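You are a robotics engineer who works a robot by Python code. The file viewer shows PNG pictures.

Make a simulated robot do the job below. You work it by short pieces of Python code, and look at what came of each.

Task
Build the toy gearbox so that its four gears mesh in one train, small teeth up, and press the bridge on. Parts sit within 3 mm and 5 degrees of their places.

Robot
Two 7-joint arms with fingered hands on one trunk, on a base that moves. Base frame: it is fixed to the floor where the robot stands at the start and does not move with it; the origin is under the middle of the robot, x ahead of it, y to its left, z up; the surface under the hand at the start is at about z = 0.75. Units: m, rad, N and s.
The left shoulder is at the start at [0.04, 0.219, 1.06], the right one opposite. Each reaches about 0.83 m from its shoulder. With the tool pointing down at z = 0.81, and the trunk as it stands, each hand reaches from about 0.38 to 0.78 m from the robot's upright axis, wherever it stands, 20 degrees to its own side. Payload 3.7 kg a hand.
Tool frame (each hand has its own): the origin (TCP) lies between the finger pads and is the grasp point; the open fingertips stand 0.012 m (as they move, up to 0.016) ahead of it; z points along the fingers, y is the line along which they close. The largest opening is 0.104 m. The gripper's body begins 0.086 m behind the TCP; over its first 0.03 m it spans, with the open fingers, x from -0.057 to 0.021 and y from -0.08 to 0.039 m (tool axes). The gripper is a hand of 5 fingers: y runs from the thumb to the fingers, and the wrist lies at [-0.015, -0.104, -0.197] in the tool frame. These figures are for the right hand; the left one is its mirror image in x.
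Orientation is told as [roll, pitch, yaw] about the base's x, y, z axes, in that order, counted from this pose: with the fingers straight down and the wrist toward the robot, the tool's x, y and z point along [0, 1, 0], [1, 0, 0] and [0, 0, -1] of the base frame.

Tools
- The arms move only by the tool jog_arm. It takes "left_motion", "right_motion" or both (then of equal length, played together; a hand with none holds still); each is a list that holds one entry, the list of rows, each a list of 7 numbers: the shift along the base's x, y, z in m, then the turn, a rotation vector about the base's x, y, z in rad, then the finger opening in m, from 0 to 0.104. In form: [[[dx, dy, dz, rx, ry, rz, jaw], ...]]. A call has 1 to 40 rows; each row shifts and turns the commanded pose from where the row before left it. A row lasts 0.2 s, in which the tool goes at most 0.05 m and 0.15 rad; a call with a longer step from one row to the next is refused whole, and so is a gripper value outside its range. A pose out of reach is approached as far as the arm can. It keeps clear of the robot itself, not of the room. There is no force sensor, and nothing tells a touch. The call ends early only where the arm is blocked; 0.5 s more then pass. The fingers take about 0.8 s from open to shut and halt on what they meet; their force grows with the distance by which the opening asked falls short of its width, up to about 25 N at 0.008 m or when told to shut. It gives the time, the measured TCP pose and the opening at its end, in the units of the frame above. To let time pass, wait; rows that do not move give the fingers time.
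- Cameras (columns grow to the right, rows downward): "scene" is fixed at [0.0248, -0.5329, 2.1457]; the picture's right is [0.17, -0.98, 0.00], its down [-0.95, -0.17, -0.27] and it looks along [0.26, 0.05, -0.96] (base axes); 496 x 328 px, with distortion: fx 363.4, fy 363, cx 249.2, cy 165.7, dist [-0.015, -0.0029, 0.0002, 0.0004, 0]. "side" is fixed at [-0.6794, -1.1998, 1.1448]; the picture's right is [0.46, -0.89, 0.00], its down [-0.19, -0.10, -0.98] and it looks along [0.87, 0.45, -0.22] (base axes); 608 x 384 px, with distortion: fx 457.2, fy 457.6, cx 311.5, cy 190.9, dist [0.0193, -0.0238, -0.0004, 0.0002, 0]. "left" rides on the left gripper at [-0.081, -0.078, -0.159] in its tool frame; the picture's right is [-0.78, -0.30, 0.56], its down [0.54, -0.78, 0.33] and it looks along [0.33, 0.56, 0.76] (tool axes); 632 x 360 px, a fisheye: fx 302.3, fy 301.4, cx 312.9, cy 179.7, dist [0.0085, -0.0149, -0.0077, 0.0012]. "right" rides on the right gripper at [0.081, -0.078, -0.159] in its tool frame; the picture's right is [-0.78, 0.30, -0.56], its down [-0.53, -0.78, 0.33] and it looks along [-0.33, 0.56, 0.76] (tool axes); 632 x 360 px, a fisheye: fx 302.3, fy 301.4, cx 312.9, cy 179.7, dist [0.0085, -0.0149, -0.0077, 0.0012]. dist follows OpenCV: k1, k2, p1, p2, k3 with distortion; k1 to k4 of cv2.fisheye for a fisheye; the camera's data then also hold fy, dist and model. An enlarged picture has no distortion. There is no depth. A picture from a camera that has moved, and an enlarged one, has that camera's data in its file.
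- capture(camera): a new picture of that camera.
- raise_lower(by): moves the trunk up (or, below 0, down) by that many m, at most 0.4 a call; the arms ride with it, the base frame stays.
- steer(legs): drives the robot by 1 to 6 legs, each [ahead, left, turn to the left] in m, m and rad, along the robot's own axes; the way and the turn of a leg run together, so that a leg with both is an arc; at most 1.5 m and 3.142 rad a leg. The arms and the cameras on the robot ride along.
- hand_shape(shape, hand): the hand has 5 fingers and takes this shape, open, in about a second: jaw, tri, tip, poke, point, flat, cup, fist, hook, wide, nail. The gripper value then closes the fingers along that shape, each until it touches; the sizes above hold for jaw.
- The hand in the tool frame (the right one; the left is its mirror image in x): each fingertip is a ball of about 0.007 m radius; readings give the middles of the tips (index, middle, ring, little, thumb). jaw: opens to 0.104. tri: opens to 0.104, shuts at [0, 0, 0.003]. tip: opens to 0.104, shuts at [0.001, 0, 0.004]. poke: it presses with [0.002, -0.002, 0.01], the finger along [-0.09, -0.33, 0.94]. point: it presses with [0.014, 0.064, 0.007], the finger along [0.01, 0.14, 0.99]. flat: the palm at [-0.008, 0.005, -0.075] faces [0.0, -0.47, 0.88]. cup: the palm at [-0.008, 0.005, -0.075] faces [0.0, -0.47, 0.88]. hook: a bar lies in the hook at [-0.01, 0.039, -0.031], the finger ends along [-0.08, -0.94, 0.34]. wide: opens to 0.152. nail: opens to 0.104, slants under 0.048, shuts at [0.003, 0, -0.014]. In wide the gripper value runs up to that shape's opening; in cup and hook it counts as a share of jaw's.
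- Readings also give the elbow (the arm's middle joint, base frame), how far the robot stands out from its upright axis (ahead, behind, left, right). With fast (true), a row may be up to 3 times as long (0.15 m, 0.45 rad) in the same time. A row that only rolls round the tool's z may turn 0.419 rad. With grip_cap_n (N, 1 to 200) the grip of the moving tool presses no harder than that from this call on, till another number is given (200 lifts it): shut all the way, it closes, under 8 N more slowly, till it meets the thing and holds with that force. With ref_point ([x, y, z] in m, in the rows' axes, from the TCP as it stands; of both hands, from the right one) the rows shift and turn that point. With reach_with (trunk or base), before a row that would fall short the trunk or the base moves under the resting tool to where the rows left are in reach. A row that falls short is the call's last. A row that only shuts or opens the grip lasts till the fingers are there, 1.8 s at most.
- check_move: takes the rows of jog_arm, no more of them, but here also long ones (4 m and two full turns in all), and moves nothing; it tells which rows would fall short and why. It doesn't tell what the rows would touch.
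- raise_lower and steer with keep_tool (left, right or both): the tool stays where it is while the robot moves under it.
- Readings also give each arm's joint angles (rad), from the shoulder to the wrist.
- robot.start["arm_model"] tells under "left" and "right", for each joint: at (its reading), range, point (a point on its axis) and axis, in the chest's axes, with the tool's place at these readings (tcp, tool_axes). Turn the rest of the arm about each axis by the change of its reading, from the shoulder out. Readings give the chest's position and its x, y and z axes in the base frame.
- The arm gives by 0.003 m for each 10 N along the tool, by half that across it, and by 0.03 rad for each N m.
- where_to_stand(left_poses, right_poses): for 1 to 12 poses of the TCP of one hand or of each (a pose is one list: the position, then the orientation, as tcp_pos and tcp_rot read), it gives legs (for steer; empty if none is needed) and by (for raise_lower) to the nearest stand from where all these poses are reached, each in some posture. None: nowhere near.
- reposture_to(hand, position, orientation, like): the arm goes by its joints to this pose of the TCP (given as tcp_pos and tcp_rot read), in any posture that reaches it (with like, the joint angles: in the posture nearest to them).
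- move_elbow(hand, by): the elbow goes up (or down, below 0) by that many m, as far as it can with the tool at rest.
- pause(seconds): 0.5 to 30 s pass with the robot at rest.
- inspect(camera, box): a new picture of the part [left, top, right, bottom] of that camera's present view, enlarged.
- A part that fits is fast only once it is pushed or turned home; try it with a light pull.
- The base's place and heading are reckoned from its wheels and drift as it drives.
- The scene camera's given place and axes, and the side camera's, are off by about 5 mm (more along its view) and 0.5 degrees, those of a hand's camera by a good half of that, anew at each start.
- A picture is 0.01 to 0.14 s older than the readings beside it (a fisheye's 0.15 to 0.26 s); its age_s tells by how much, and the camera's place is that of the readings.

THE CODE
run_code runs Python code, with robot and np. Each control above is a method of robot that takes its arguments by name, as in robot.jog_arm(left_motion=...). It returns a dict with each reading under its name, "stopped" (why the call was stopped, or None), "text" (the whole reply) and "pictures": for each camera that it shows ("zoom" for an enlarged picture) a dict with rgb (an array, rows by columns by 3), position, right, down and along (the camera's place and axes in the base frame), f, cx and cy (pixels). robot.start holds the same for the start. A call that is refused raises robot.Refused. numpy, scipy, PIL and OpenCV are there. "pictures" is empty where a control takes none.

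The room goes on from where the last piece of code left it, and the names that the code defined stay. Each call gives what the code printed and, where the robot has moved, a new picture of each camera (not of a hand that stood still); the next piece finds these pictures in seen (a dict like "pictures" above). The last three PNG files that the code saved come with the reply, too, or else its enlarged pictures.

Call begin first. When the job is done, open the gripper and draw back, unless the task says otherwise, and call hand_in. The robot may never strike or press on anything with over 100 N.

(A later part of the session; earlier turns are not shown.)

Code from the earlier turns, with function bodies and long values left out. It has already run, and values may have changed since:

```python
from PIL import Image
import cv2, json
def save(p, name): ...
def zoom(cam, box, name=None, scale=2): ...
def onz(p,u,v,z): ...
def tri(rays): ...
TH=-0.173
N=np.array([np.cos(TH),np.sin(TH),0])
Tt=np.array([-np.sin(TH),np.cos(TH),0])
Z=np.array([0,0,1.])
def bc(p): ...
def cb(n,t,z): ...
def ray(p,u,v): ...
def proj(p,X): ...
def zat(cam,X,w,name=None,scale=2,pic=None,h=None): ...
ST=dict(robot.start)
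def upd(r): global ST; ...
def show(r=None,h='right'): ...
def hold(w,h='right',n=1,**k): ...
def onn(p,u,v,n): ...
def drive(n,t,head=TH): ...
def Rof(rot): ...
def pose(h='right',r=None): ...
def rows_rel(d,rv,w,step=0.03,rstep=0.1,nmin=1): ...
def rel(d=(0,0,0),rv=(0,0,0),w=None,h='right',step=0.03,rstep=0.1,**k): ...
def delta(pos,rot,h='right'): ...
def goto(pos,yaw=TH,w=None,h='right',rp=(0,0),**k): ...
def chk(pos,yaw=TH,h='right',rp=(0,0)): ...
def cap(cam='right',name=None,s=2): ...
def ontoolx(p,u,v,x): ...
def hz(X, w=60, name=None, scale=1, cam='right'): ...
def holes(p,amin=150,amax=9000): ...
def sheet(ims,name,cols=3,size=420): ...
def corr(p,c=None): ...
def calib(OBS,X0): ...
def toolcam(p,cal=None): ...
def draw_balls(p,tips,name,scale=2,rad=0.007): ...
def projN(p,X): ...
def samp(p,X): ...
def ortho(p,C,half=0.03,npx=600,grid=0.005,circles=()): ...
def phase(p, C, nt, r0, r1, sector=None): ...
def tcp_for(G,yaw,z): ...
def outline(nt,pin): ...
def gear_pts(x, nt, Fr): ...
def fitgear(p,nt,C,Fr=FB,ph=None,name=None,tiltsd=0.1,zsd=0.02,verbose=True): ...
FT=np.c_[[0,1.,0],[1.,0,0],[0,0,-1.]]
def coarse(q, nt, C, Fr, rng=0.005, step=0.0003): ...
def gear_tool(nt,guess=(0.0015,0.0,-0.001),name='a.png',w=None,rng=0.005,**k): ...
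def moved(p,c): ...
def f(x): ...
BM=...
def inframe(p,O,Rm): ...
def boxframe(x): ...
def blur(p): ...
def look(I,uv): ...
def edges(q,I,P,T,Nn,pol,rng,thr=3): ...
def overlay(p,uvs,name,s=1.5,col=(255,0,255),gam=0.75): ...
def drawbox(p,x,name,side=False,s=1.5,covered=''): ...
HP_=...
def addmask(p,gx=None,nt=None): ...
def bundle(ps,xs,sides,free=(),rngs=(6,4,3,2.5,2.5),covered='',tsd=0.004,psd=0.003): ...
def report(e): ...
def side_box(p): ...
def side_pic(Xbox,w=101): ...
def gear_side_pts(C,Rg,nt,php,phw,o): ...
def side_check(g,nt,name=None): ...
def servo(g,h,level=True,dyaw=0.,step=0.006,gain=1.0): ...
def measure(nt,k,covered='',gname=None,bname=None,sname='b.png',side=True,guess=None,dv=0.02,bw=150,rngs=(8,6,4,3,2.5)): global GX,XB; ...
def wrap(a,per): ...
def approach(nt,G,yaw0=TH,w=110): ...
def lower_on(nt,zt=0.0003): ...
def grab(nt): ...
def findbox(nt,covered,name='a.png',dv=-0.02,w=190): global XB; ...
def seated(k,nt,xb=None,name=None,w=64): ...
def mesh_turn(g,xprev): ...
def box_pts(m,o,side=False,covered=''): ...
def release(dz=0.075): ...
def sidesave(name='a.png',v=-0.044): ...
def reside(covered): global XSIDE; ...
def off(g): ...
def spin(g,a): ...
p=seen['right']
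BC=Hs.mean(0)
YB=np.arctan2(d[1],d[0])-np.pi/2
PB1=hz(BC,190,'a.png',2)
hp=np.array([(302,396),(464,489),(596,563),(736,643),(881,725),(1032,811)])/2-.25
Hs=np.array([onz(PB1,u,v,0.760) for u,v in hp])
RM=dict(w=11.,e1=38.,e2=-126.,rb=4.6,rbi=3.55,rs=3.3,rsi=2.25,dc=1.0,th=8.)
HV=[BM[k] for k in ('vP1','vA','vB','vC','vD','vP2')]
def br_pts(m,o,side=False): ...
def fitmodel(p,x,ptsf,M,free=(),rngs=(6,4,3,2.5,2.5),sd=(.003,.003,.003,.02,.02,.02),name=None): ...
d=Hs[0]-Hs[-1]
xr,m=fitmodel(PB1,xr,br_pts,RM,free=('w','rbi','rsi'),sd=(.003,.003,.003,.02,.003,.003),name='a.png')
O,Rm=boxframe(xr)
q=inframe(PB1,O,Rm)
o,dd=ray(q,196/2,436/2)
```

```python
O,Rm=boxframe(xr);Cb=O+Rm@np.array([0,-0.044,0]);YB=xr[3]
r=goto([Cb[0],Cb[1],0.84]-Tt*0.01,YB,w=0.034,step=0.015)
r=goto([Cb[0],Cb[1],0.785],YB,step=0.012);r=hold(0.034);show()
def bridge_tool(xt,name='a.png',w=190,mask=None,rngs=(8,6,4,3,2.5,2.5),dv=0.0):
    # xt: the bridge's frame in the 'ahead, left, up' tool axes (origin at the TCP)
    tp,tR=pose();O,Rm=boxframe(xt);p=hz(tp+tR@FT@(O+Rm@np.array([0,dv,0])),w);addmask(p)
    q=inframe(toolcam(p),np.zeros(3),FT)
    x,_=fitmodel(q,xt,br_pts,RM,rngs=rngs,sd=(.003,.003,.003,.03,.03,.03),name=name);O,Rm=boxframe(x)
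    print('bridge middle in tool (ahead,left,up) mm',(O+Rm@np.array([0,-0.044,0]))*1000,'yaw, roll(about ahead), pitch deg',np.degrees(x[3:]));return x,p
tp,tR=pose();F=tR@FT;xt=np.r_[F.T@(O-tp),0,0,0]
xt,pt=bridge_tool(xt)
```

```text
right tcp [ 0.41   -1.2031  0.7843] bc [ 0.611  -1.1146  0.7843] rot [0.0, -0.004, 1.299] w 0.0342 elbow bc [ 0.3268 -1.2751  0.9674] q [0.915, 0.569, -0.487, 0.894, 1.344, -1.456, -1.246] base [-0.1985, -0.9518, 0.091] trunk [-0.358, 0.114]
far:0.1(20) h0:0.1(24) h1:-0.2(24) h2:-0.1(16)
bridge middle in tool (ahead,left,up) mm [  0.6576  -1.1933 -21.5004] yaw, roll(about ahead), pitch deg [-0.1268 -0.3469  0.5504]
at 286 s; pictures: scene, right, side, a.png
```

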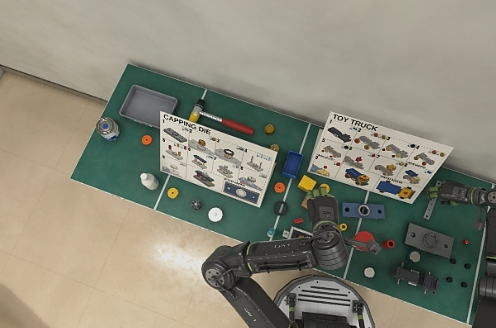

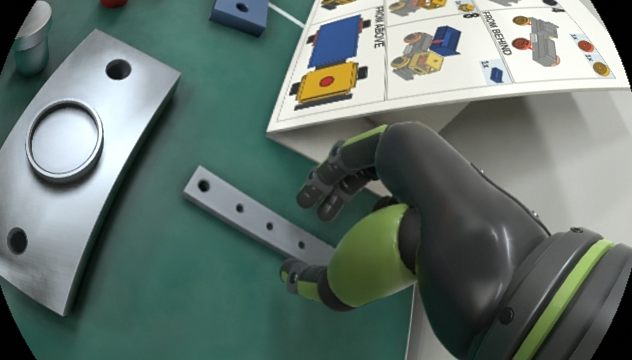

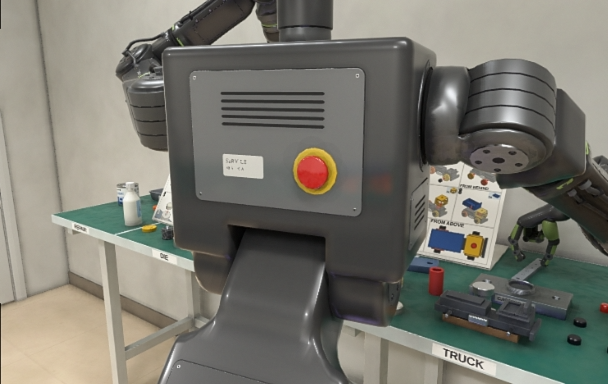

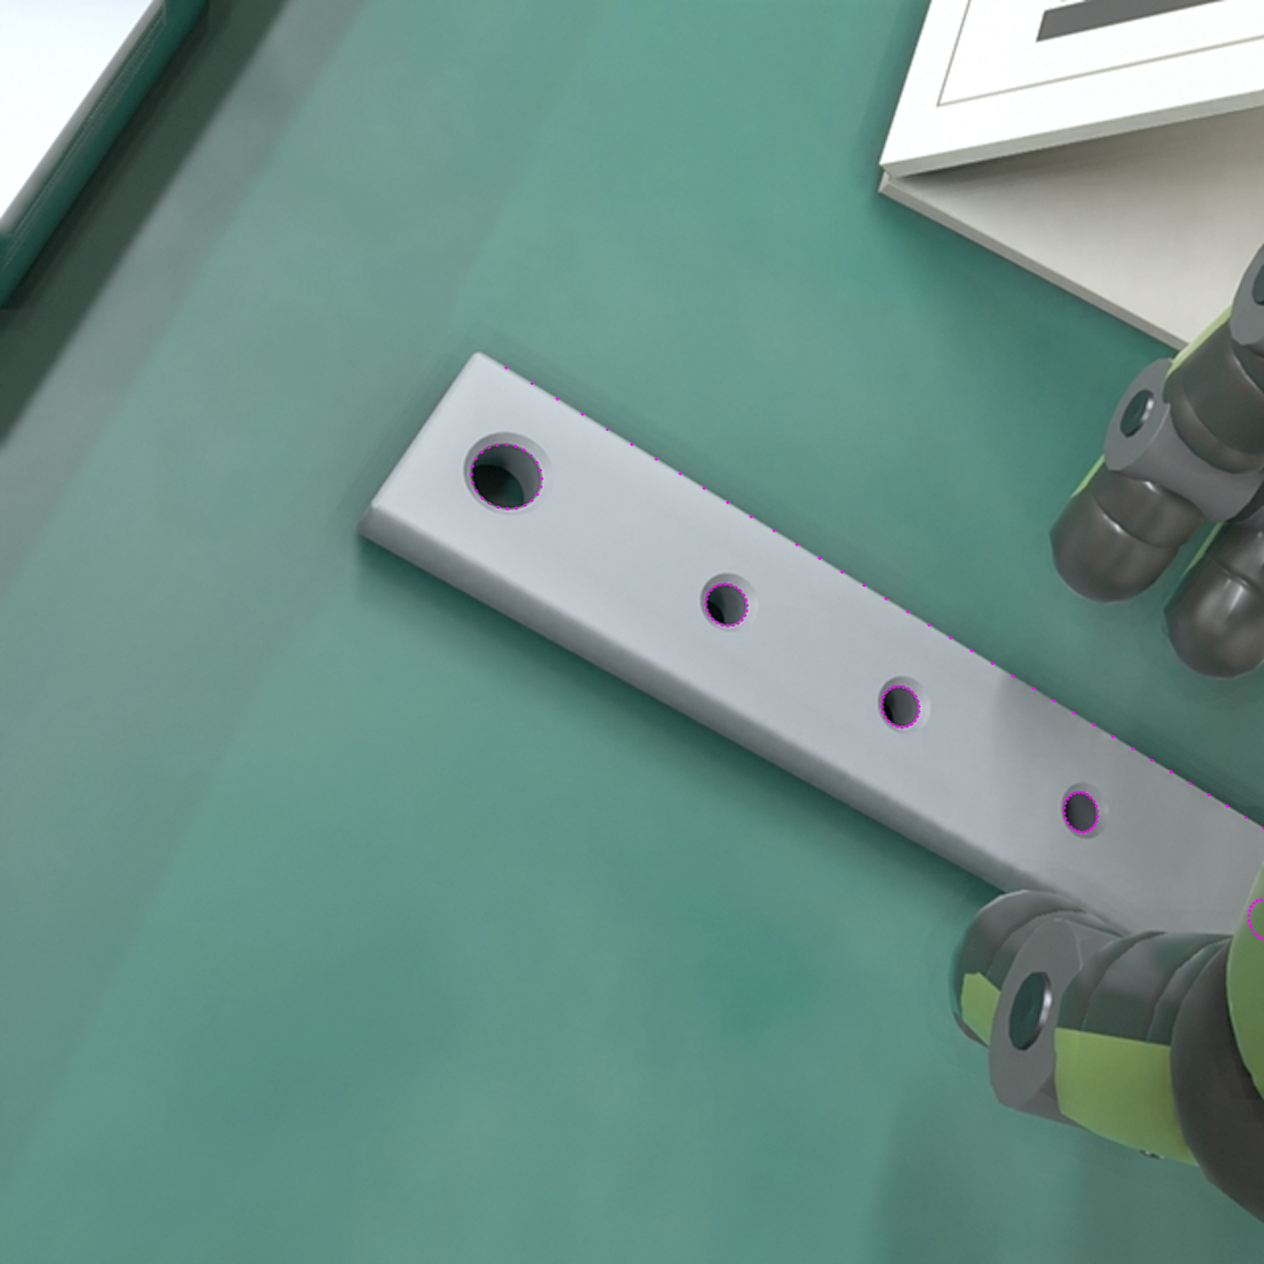

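```python
HPG=HP_.copy()
HP_=np.array([(292,208),(298,185),(322,158),(345,138),(390,116),(430,120),(560,222),(632,228),(632,359),(430,359),(415,288),(380,294),(350,309),(318,302),(296,294),(279,278),(279,258),(290,250),(326,258),(332,235),(318,230),(310,218)],float)
tp,tR=pose();F=tR@FT;d=np.array([0.0020,-0.0029,-0.0210])
r=rel(F@[d[0],d[1],0]);r=rel([0,0,d[2]],step=0.003);r=hold(0.034);show();print(ST['right_fingertips'])
xt[:3]-=d
xt,pt=bridge_tool(xt,w=200,dv=-0.01)
zat('side',cb(0.595,-1.106,0.77),101,'b.png');
```

```text
right tcp [ 0.4147 -1.2022  0.7629] bc [ 0.6155 -1.1129  0.7629] rot [0.0, -0.004, 1.299] w 0.0342 elbow bc [ 0.3237 -1.2622  0.9645] q [0.915, 0.539, -0.492, 0.815, 1.333, -1.422, -1.304] base [-0.1985, -0.9518, 0.091] trunk [-0.358, 0.114]
[[0.0093, 0.0232, 0.0045], [-0.0092, 0.0237, 0.0034], [-0.025, -0.0059, -0.0551], [-0.0364, -0.0074, -0.0619], [-0.0001, -0.025, 0.0029]]
far:0.1(26) h0:0.1(24) h1:-0.2(24) h2:-0.1(23) h3:-0.1(24)
bridge middle in tool (ahead,left,up) mm [-1.7749  1.8276 -0.8783] yaw, roll(about ahead), pitch deg [-0.083  -0.1424  0.6302]
at 289 s; pictures: scene, right, side, a.png, b.png
```

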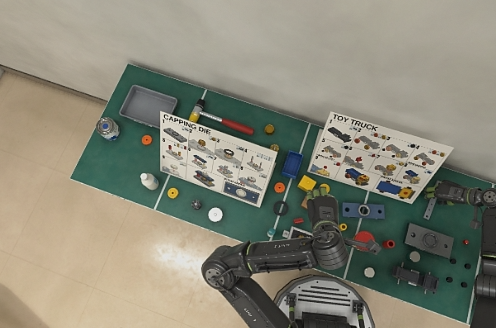

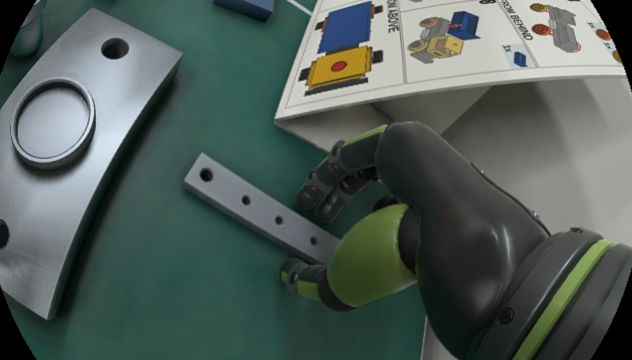

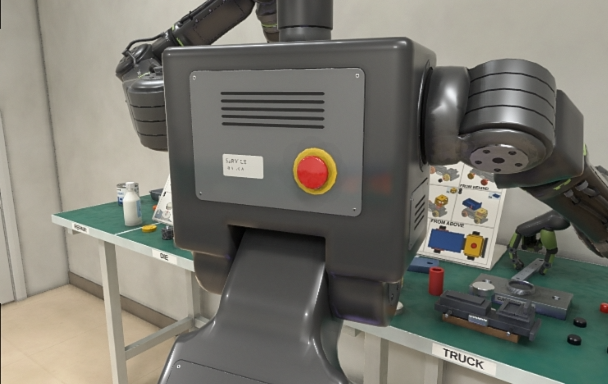

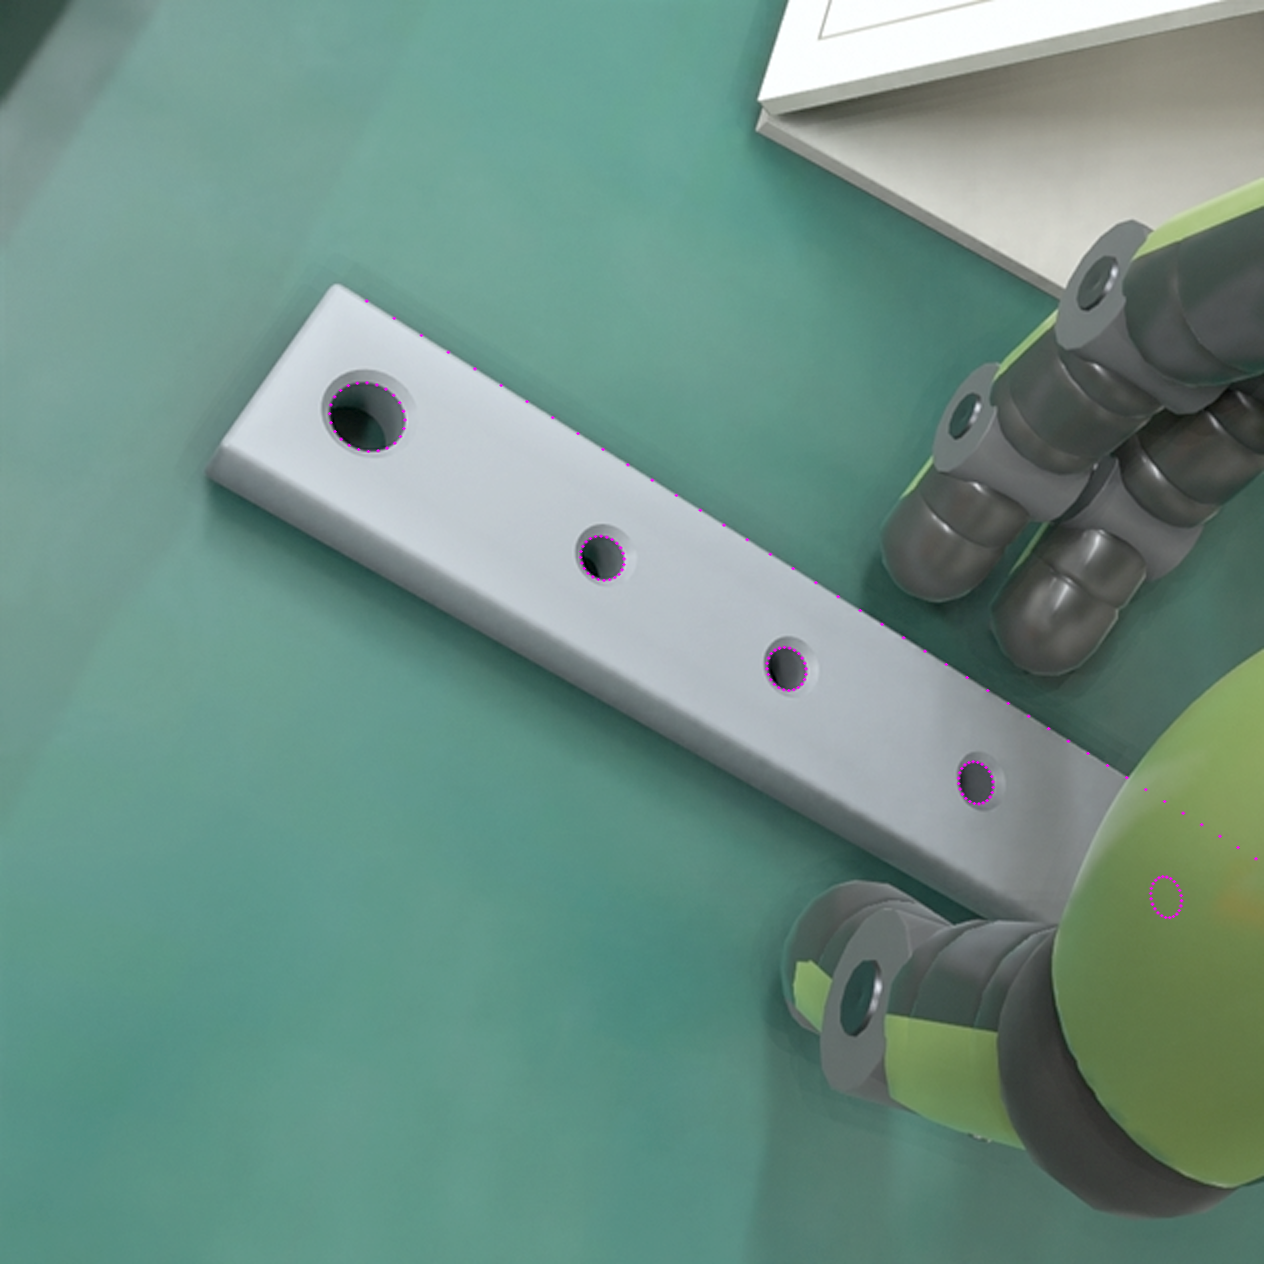

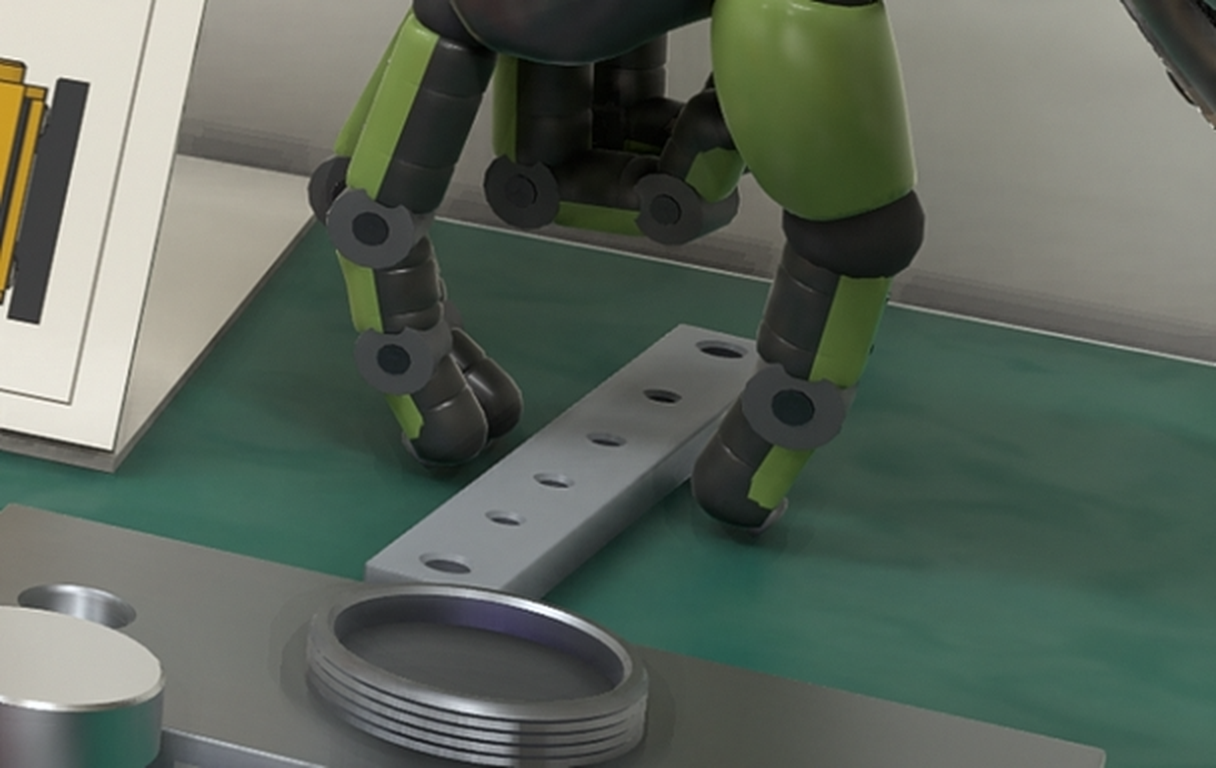

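```python
r=rel([0,0,-0.0009]);r=hold(0.034)
r=rel(w=0.026,grip_cap_n=6);r=rel(w=0.0,grip_cap_n=6);r=hold(0.0,n=2);show();print(ST['right_fingertips'])
xt,pt=bridge_tool(xt,w=200,dv=-0.01,name=None,rngs=(14,10,6,4,3,2.5))
r=rel([0,0,0.015],step=0.003);r=hold(0.0);show();print(ST['right_fingertips'])
xt,pt=bridge_tool(xt,w=200,dv=-0.01,rngs=(14,10,6,4,3,2.5))
zat('side',cb(0.595,-1.106,0.77),101,'b.png');
```

```text
right tcp [ 0.4124 -1.2013  0.7617] bc [ 0.613  -1.1124  0.7617] rot [0.0, -0.004, 1.299] w 0.0169 elbow bc [ 0.3272 -1.264   0.9654] q [0.915, 0.538, -0.492, 0.813, 1.333, -1.421, -1.306] base [-0.1985, -0.9518, 0.091] trunk [-0.358, 0.114]
[[0.009, 0.0136, 0.0037], [-0.0085, 0.0148, 0.004], [-0.0249, -0.0066, -0.0634], [-0.0352, -0.0073, -0.0675], [-0.0011, -0.0161, 0.0033]]
far:0.1(27) h0:0.1(24) h1:-0.1(24) h2:-0.1(23) h3:-0.0(24)
bridge middle in tool (ahead,left,up) mm [-3.886   1.544   0.3723] yaw, roll(about ahead), pitch deg [ 1.1719 -0.4379  0.7059]
right tcp [ 0.414  -1.2014  0.7774] bc [ 0.6146 -1.1122  0.7774] rot [0.0, -0.004, 1.299] w 0.0169 elbow bc [ 0.3256 -1.2672  0.9671] q [0.923, 0.552, -0.487, 0.85, 1.333, -1.445, -1.272] base [-0.1985, -0.9518, 0.091] trunk [-0.358, 0.114]
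[[0.009, 0.0136, 0.0037], [-0.0085, 0.0148, 0.004], [-0.0249, -0.0042, -0.0663], [-0.0367, -0.0055, -0.071], [-0.0011, -0.0161, 0.0033]]
far:-0.1(27) h0:0.2(21) h1:0.0(23) h2:0.3(23) h3:0.1(24)
bridge middle in tool (ahead,left,up) mm [-3.8743  1.5412  0.1841] yaw, roll(about ahead), pitch deg [1.198  0.472  0.4625]
at 294 s; pictures: scene, right, side, a.png, b.png
```

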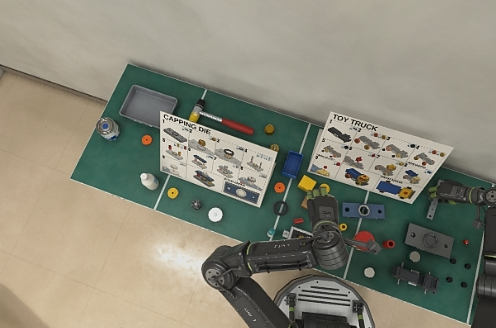

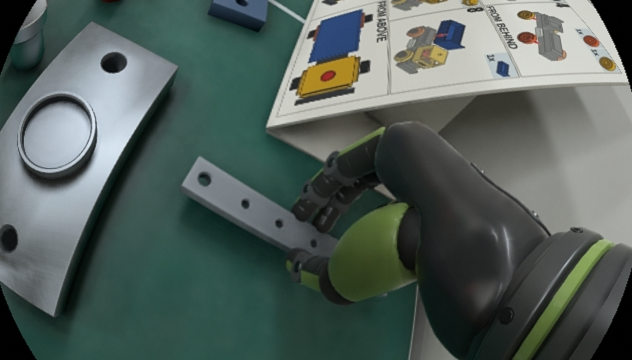

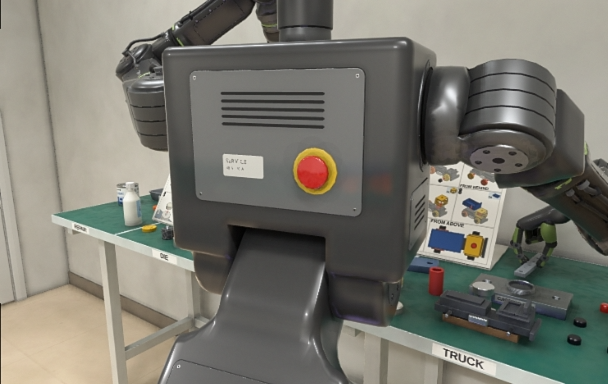

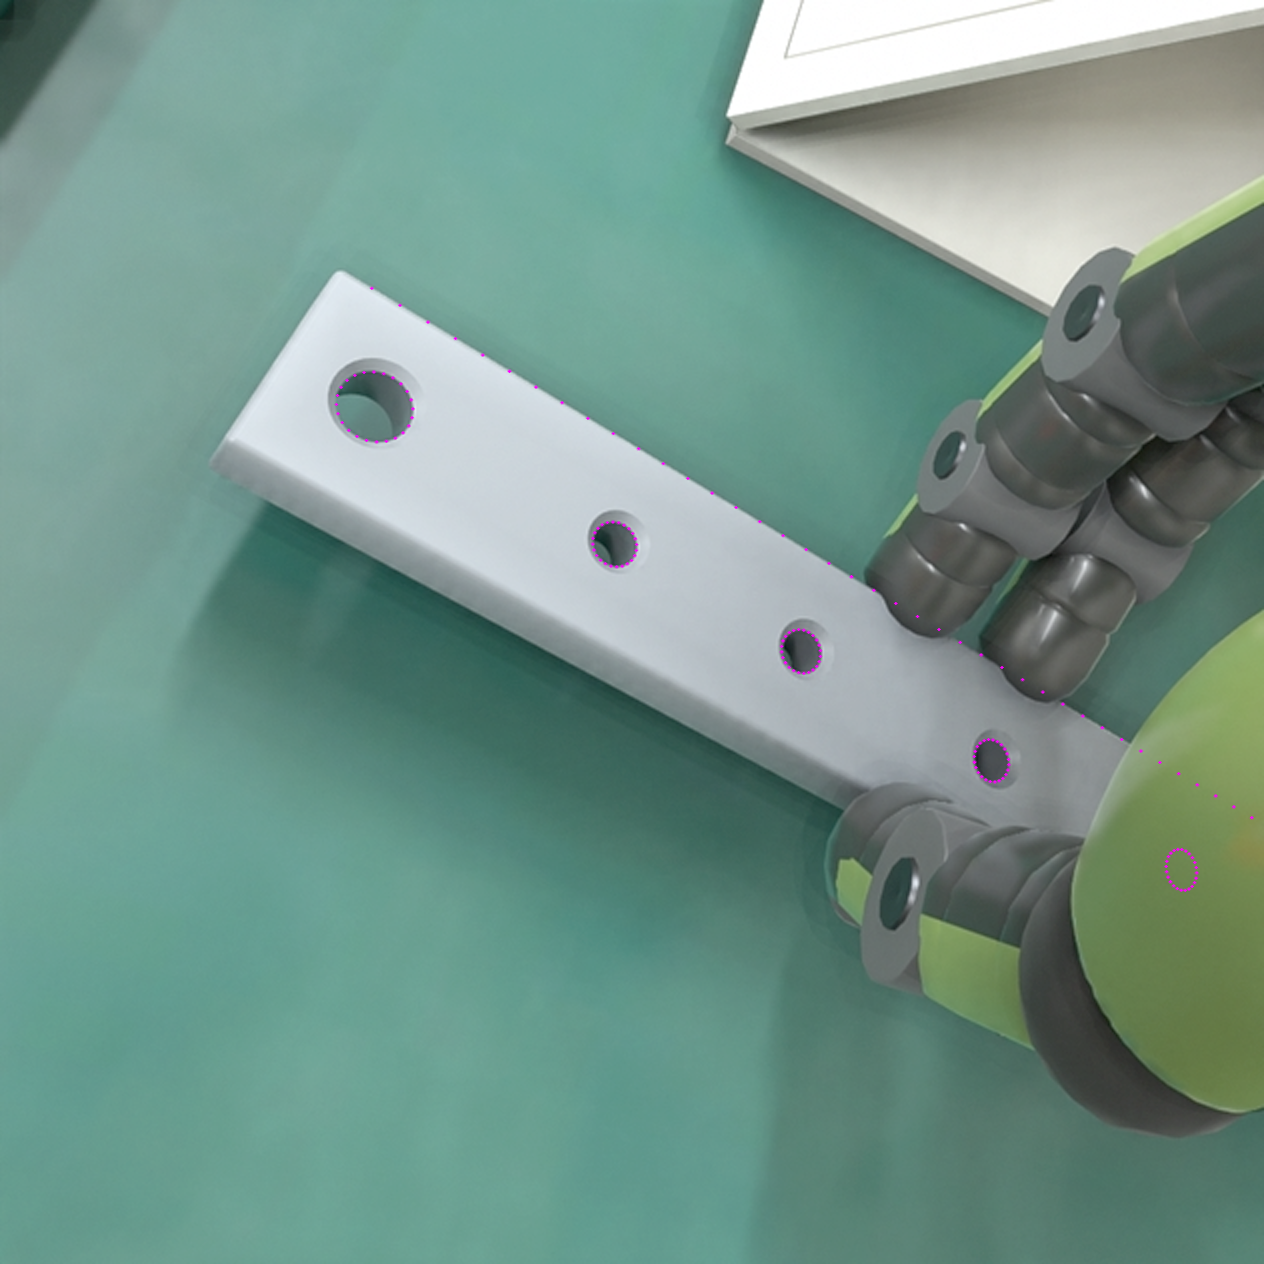

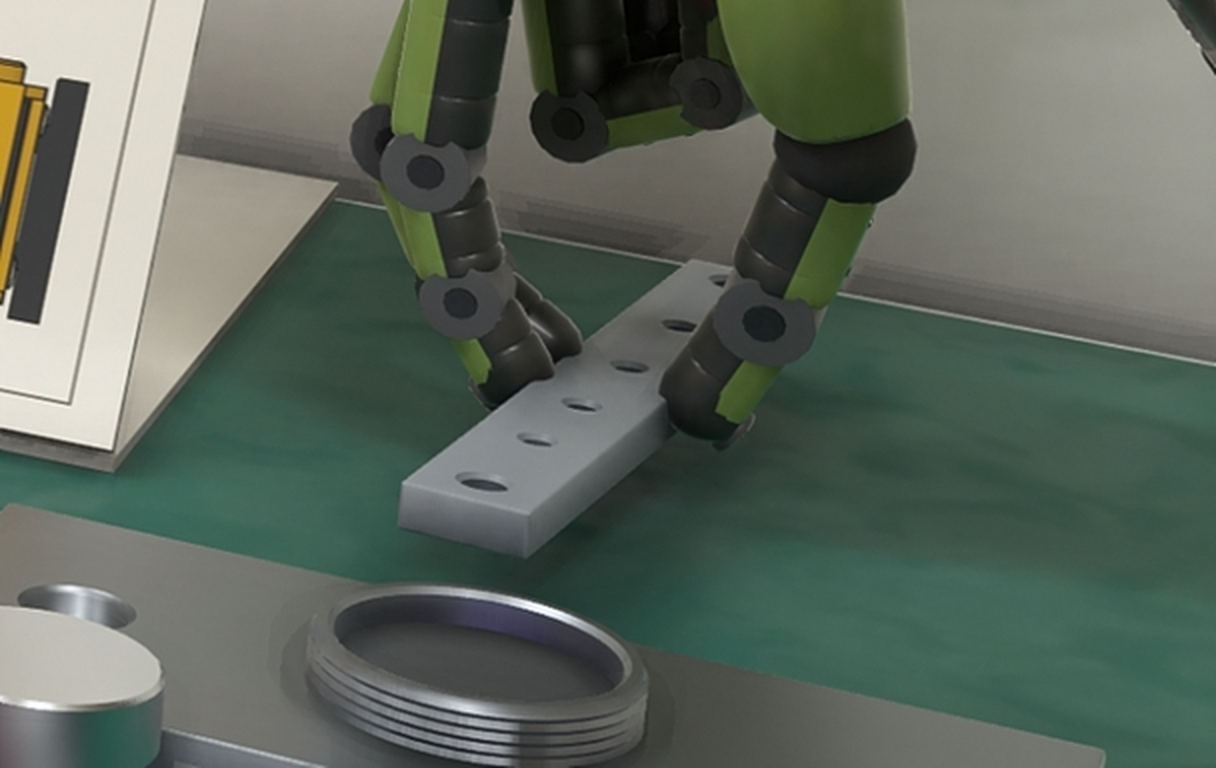

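```python
for i in range(2):
    r=upd(robot.pause(seconds=3));xt,pt=bridge_tool(xt,w=200,dv=-0.01,name=None,rngs=(14,10,6,4,3,2.5))
tp,tR=pose();O,Rm=boxframe(xt);p=hz(tp+tR@FT@(O+Rm@np.array([0,0.028,-0.003])),44)
q=inframe(inframe(toolcam(p),np.zeros(3),FT),O,Rm);a=np.linspace(0,6.283,50)
im=overlay(p,[],None,1.5)
for z,rr,col in ((-1,3.725,(255,0,255)),(-7,3.725,(0,255,255)),(-8,3.725,(255,255,0))):
    for u in projN(q,np.c_[rr*np.cos(a),HV[0]+rr*np.sin(a),a*0+z]/1000): cv2.circle(im,tuple(np.round((u+.5)*1.5-.5).astype(int)),1,col,-1)
for P_ in [(-11,38,-8),(-11,38,0),(-11,25,-8),(-11,15,-8),(-11,25,0),(11,38,0)]:
    cv2.circle(im,tuple(np.round((projN(q,np.array(P_)/1000)+.5)*1.5-.5).astype(int)),2,(255,0,0),-1)
Image.fromarray(im).save('a.png')
```

```text
far:0.1(27) h0:0.1(22) h1:-0.1(23) h2:0.1(23) h3:0.1(24)
bridge middle in tool (ahead,left,up) mm [-3.9155  1.5869  0.2933] yaw, roll(about ahead), pitch deg [1.3056 0.6851 0.5729]
far:0.1(27) h0:0.1(23) h1:-0.1(24) h2:0.1(23) h3:-0.0(24)
bridge middle in tool (ahead,left,up) mm [-4.2262  1.7122  0.3541] yaw, roll(about ahead), pitch deg [ 1.2762 -0.2539  0.9016]
at 300 s; pictures: scene, side, a.png
```

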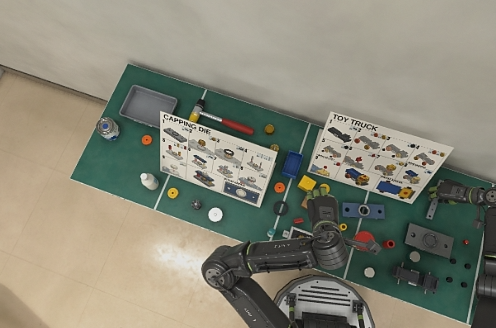

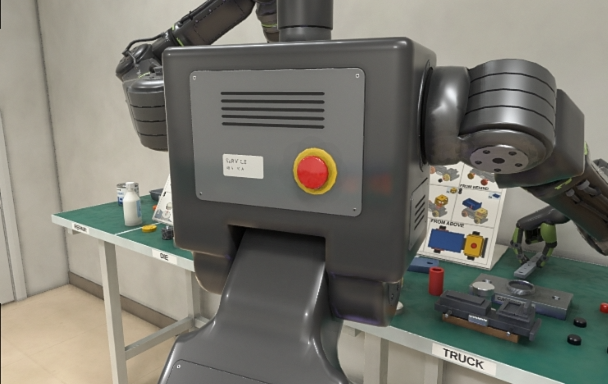

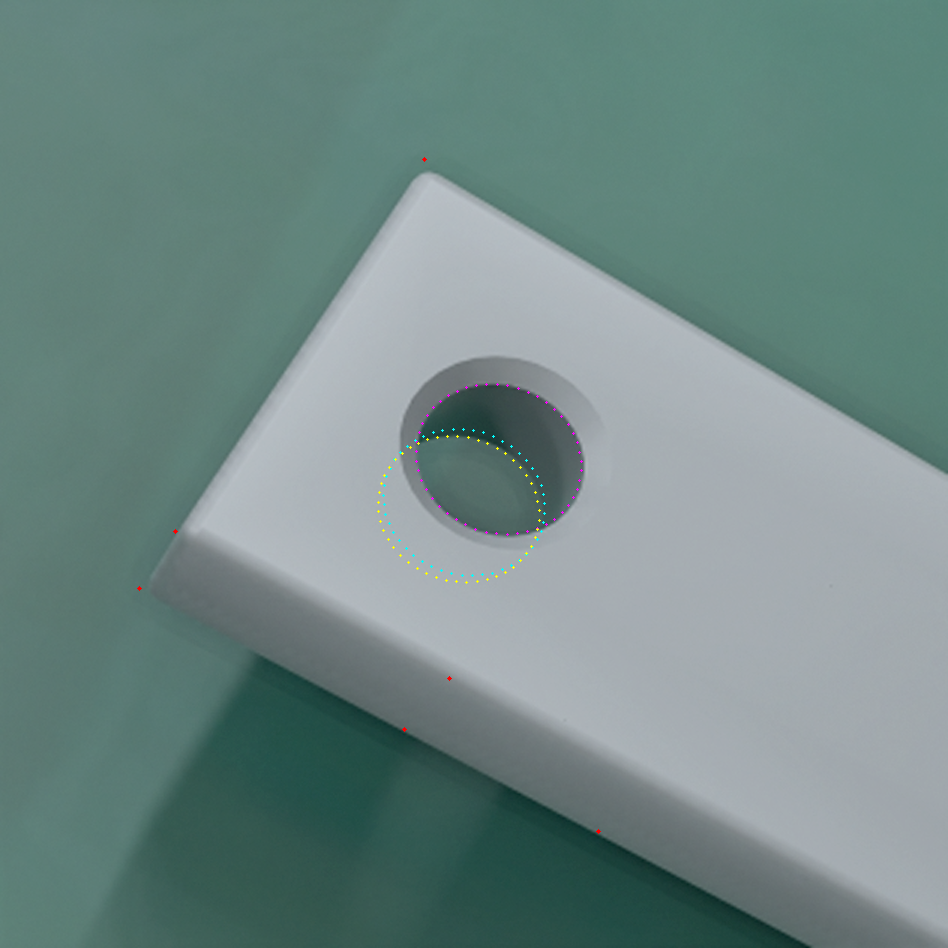

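```python
r=rel(Z*0.05,step=0.01);r=rel(Z*0.04-Tt*0.03,step=0.012);r=rel(Z*0.19,step=0.015);show()
r=goto(cb(0.55,-1.10,1.07),TH+0.55,step=0.012,rstep=0.05);show()
xt,pt=bridge_tool(xt,w=200,dv=-0.01,name=None,rngs=(14,10,6,4,3,2.5))
drive(-0.06,-0.97,TH);drive(-0.06,-0.45);drive(-0.27,-0.42);show()
xt,pt=bridge_tool(xt,w=200,dv=-0.01,name='a.png',rngs=(14,10,6,4,3,2.5))
```

```text
right tcp [ 0.4089 -1.2314  1.0556] bc [ 0.6148 -1.1426  1.0556] rot [0.001, -0.006, 1.298] w 0.0154 elbow bc [ 0.3667 -1.2695  1.1056] q [1.44, 0.6, -0.466, 0.843, 1.342, -1.908, -1.016] base [-0.1985, -0.9518, 0.091] trunk [-0.358, 0.114]
right tcp [ 0.3502 -1.1771  1.0716] bc [ 0.5476 -1.0992  1.0716] rot [-0.002, 0.005, 0.381] w 0.0145 elbow bc [ 0.338  -1.3217  1.0576] q [1.234, 0.773, -0.513, 1.721, 1.115, -1.796, 0.295] base [-0.1985, -0.9518, 0.091] trunk [-0.358, 0.114]
far:-0.1(27) h0:0.0(19) h1:-0.1(18) h2:0.1(22) h3:0.1(24)
bridge middle in tool (ahead,left,up) mm [-4.4118  2.2216  0.0337] yaw, roll(about ahead), pitch deg [ 0.9067 -0.547   0.7631]
base bc [-0.0606 -0.9723  0.    ] -0.175
base bc [-0.0568 -0.4357  0.    ] -0.178
base bc [-0.277  -0.4232  0.    ] -0.182
right tcp [ 0.1269 -0.7302  1.0728] bc [ 0.2507 -0.6975  1.0728] rot [-0.001, 0.004, 0.117] w 0.0153 elbow bc [-0.0071 -0.8584  1.0565] q [1.234, 0.771, -0.513, 1.717, 1.115, -1.794, 0.293] base [-0.3457, -0.3692, -0.182] trunk [-0.357, 0.115]
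far:-0.1(27) h0:0.3(20) h1:0.0(21) h2:0.2(23) h3:0.1(23)
bridge middle in tool (ahead,left,up) mm [-4.2926  1.7971 -0.085 ] yaw, roll(about ahead), pitch deg [ 1.6372 -0.4683  0.5783]
at 319 s; pictures: scene, right, left, side, a.png
```

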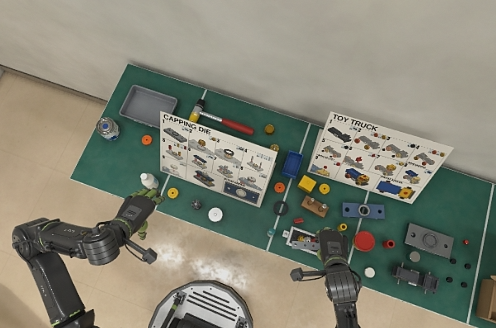

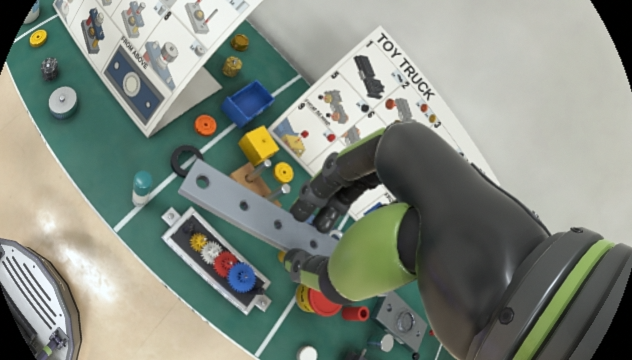

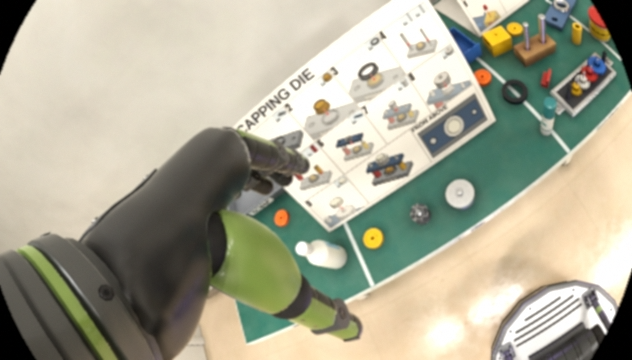

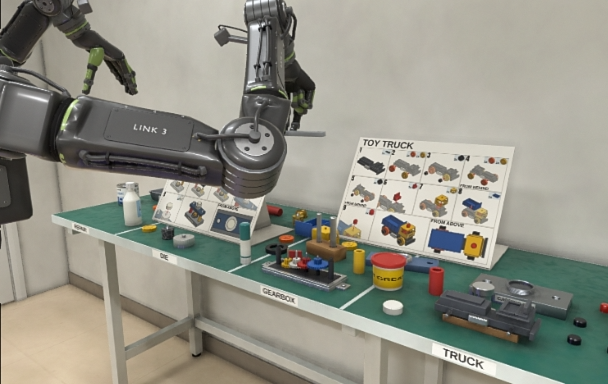

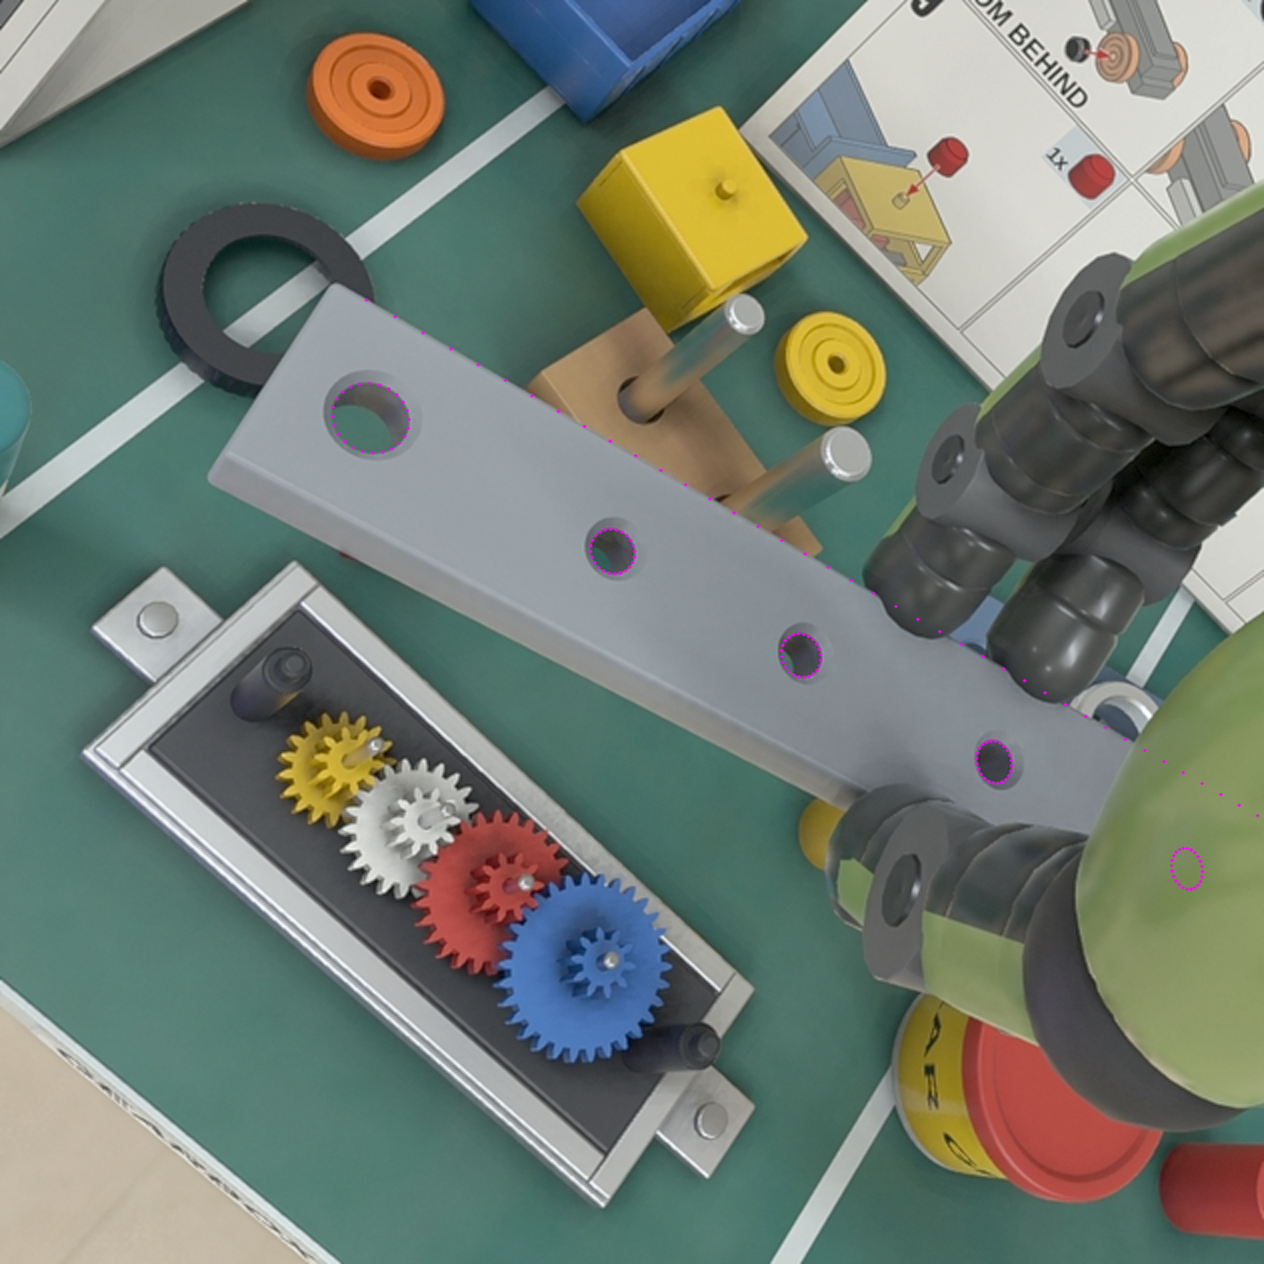

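```python
r=goto(cb(0.28,-0.76,1.07),TH,step=0.02,rstep=0.06)
print(robot.check_move(right_motion=[rows_rel((0,0,0),-N*0.62,0.0)])['text'])
r=rel(rv=-N*0.62,rstep=0.05);r=hold(0.0);show()
tp,tR=pose();zat('side',tp+tR@np.array([-0.02,0,0.005]),101,'a.png')
r=rel(rv=N*0.62,rstep=0.05);show()
```

```text
every row is in reach
right fingertips at the last pose, as now bent (base frame): [[0.16, -0.795, 1.061], [0.159, -0.809, 1.071], [0.145, -0.779, 1.138], [0.143, -0.785, 1.149], [0.128, -0.796, 1.067]]
right tcp [ 0.146  -0.7976  1.0693] bc [ 0.2811 -0.7606  1.0693] rot [-0.622, 0.003, -0.176] w 0.0153 elbow bc [ 0.0116 -0.8461  1.0866] q [1.384, 0.728, -0.897, 1.728, 0.555, -1.937, 0.264] base [-0.3456, -0.3692, -0.182] trunk [-0.357, 0.115]
right tcp [ 0.1464 -0.798   1.0695] bc [ 0.2816 -0.7609  1.0695] rot [-0.002, 0.001, -0.175] w 0.0153 elbow bc [-0.0159 -0.8682  1.0631] q [1.257, 0.812, -0.536, 1.597, 0.963, -1.775, 0.384] base [-0.3456, -0.3692, -0.182] trunk [-0.357, 0.115]
at 327 s; pictures: scene, right, side, a.png
```

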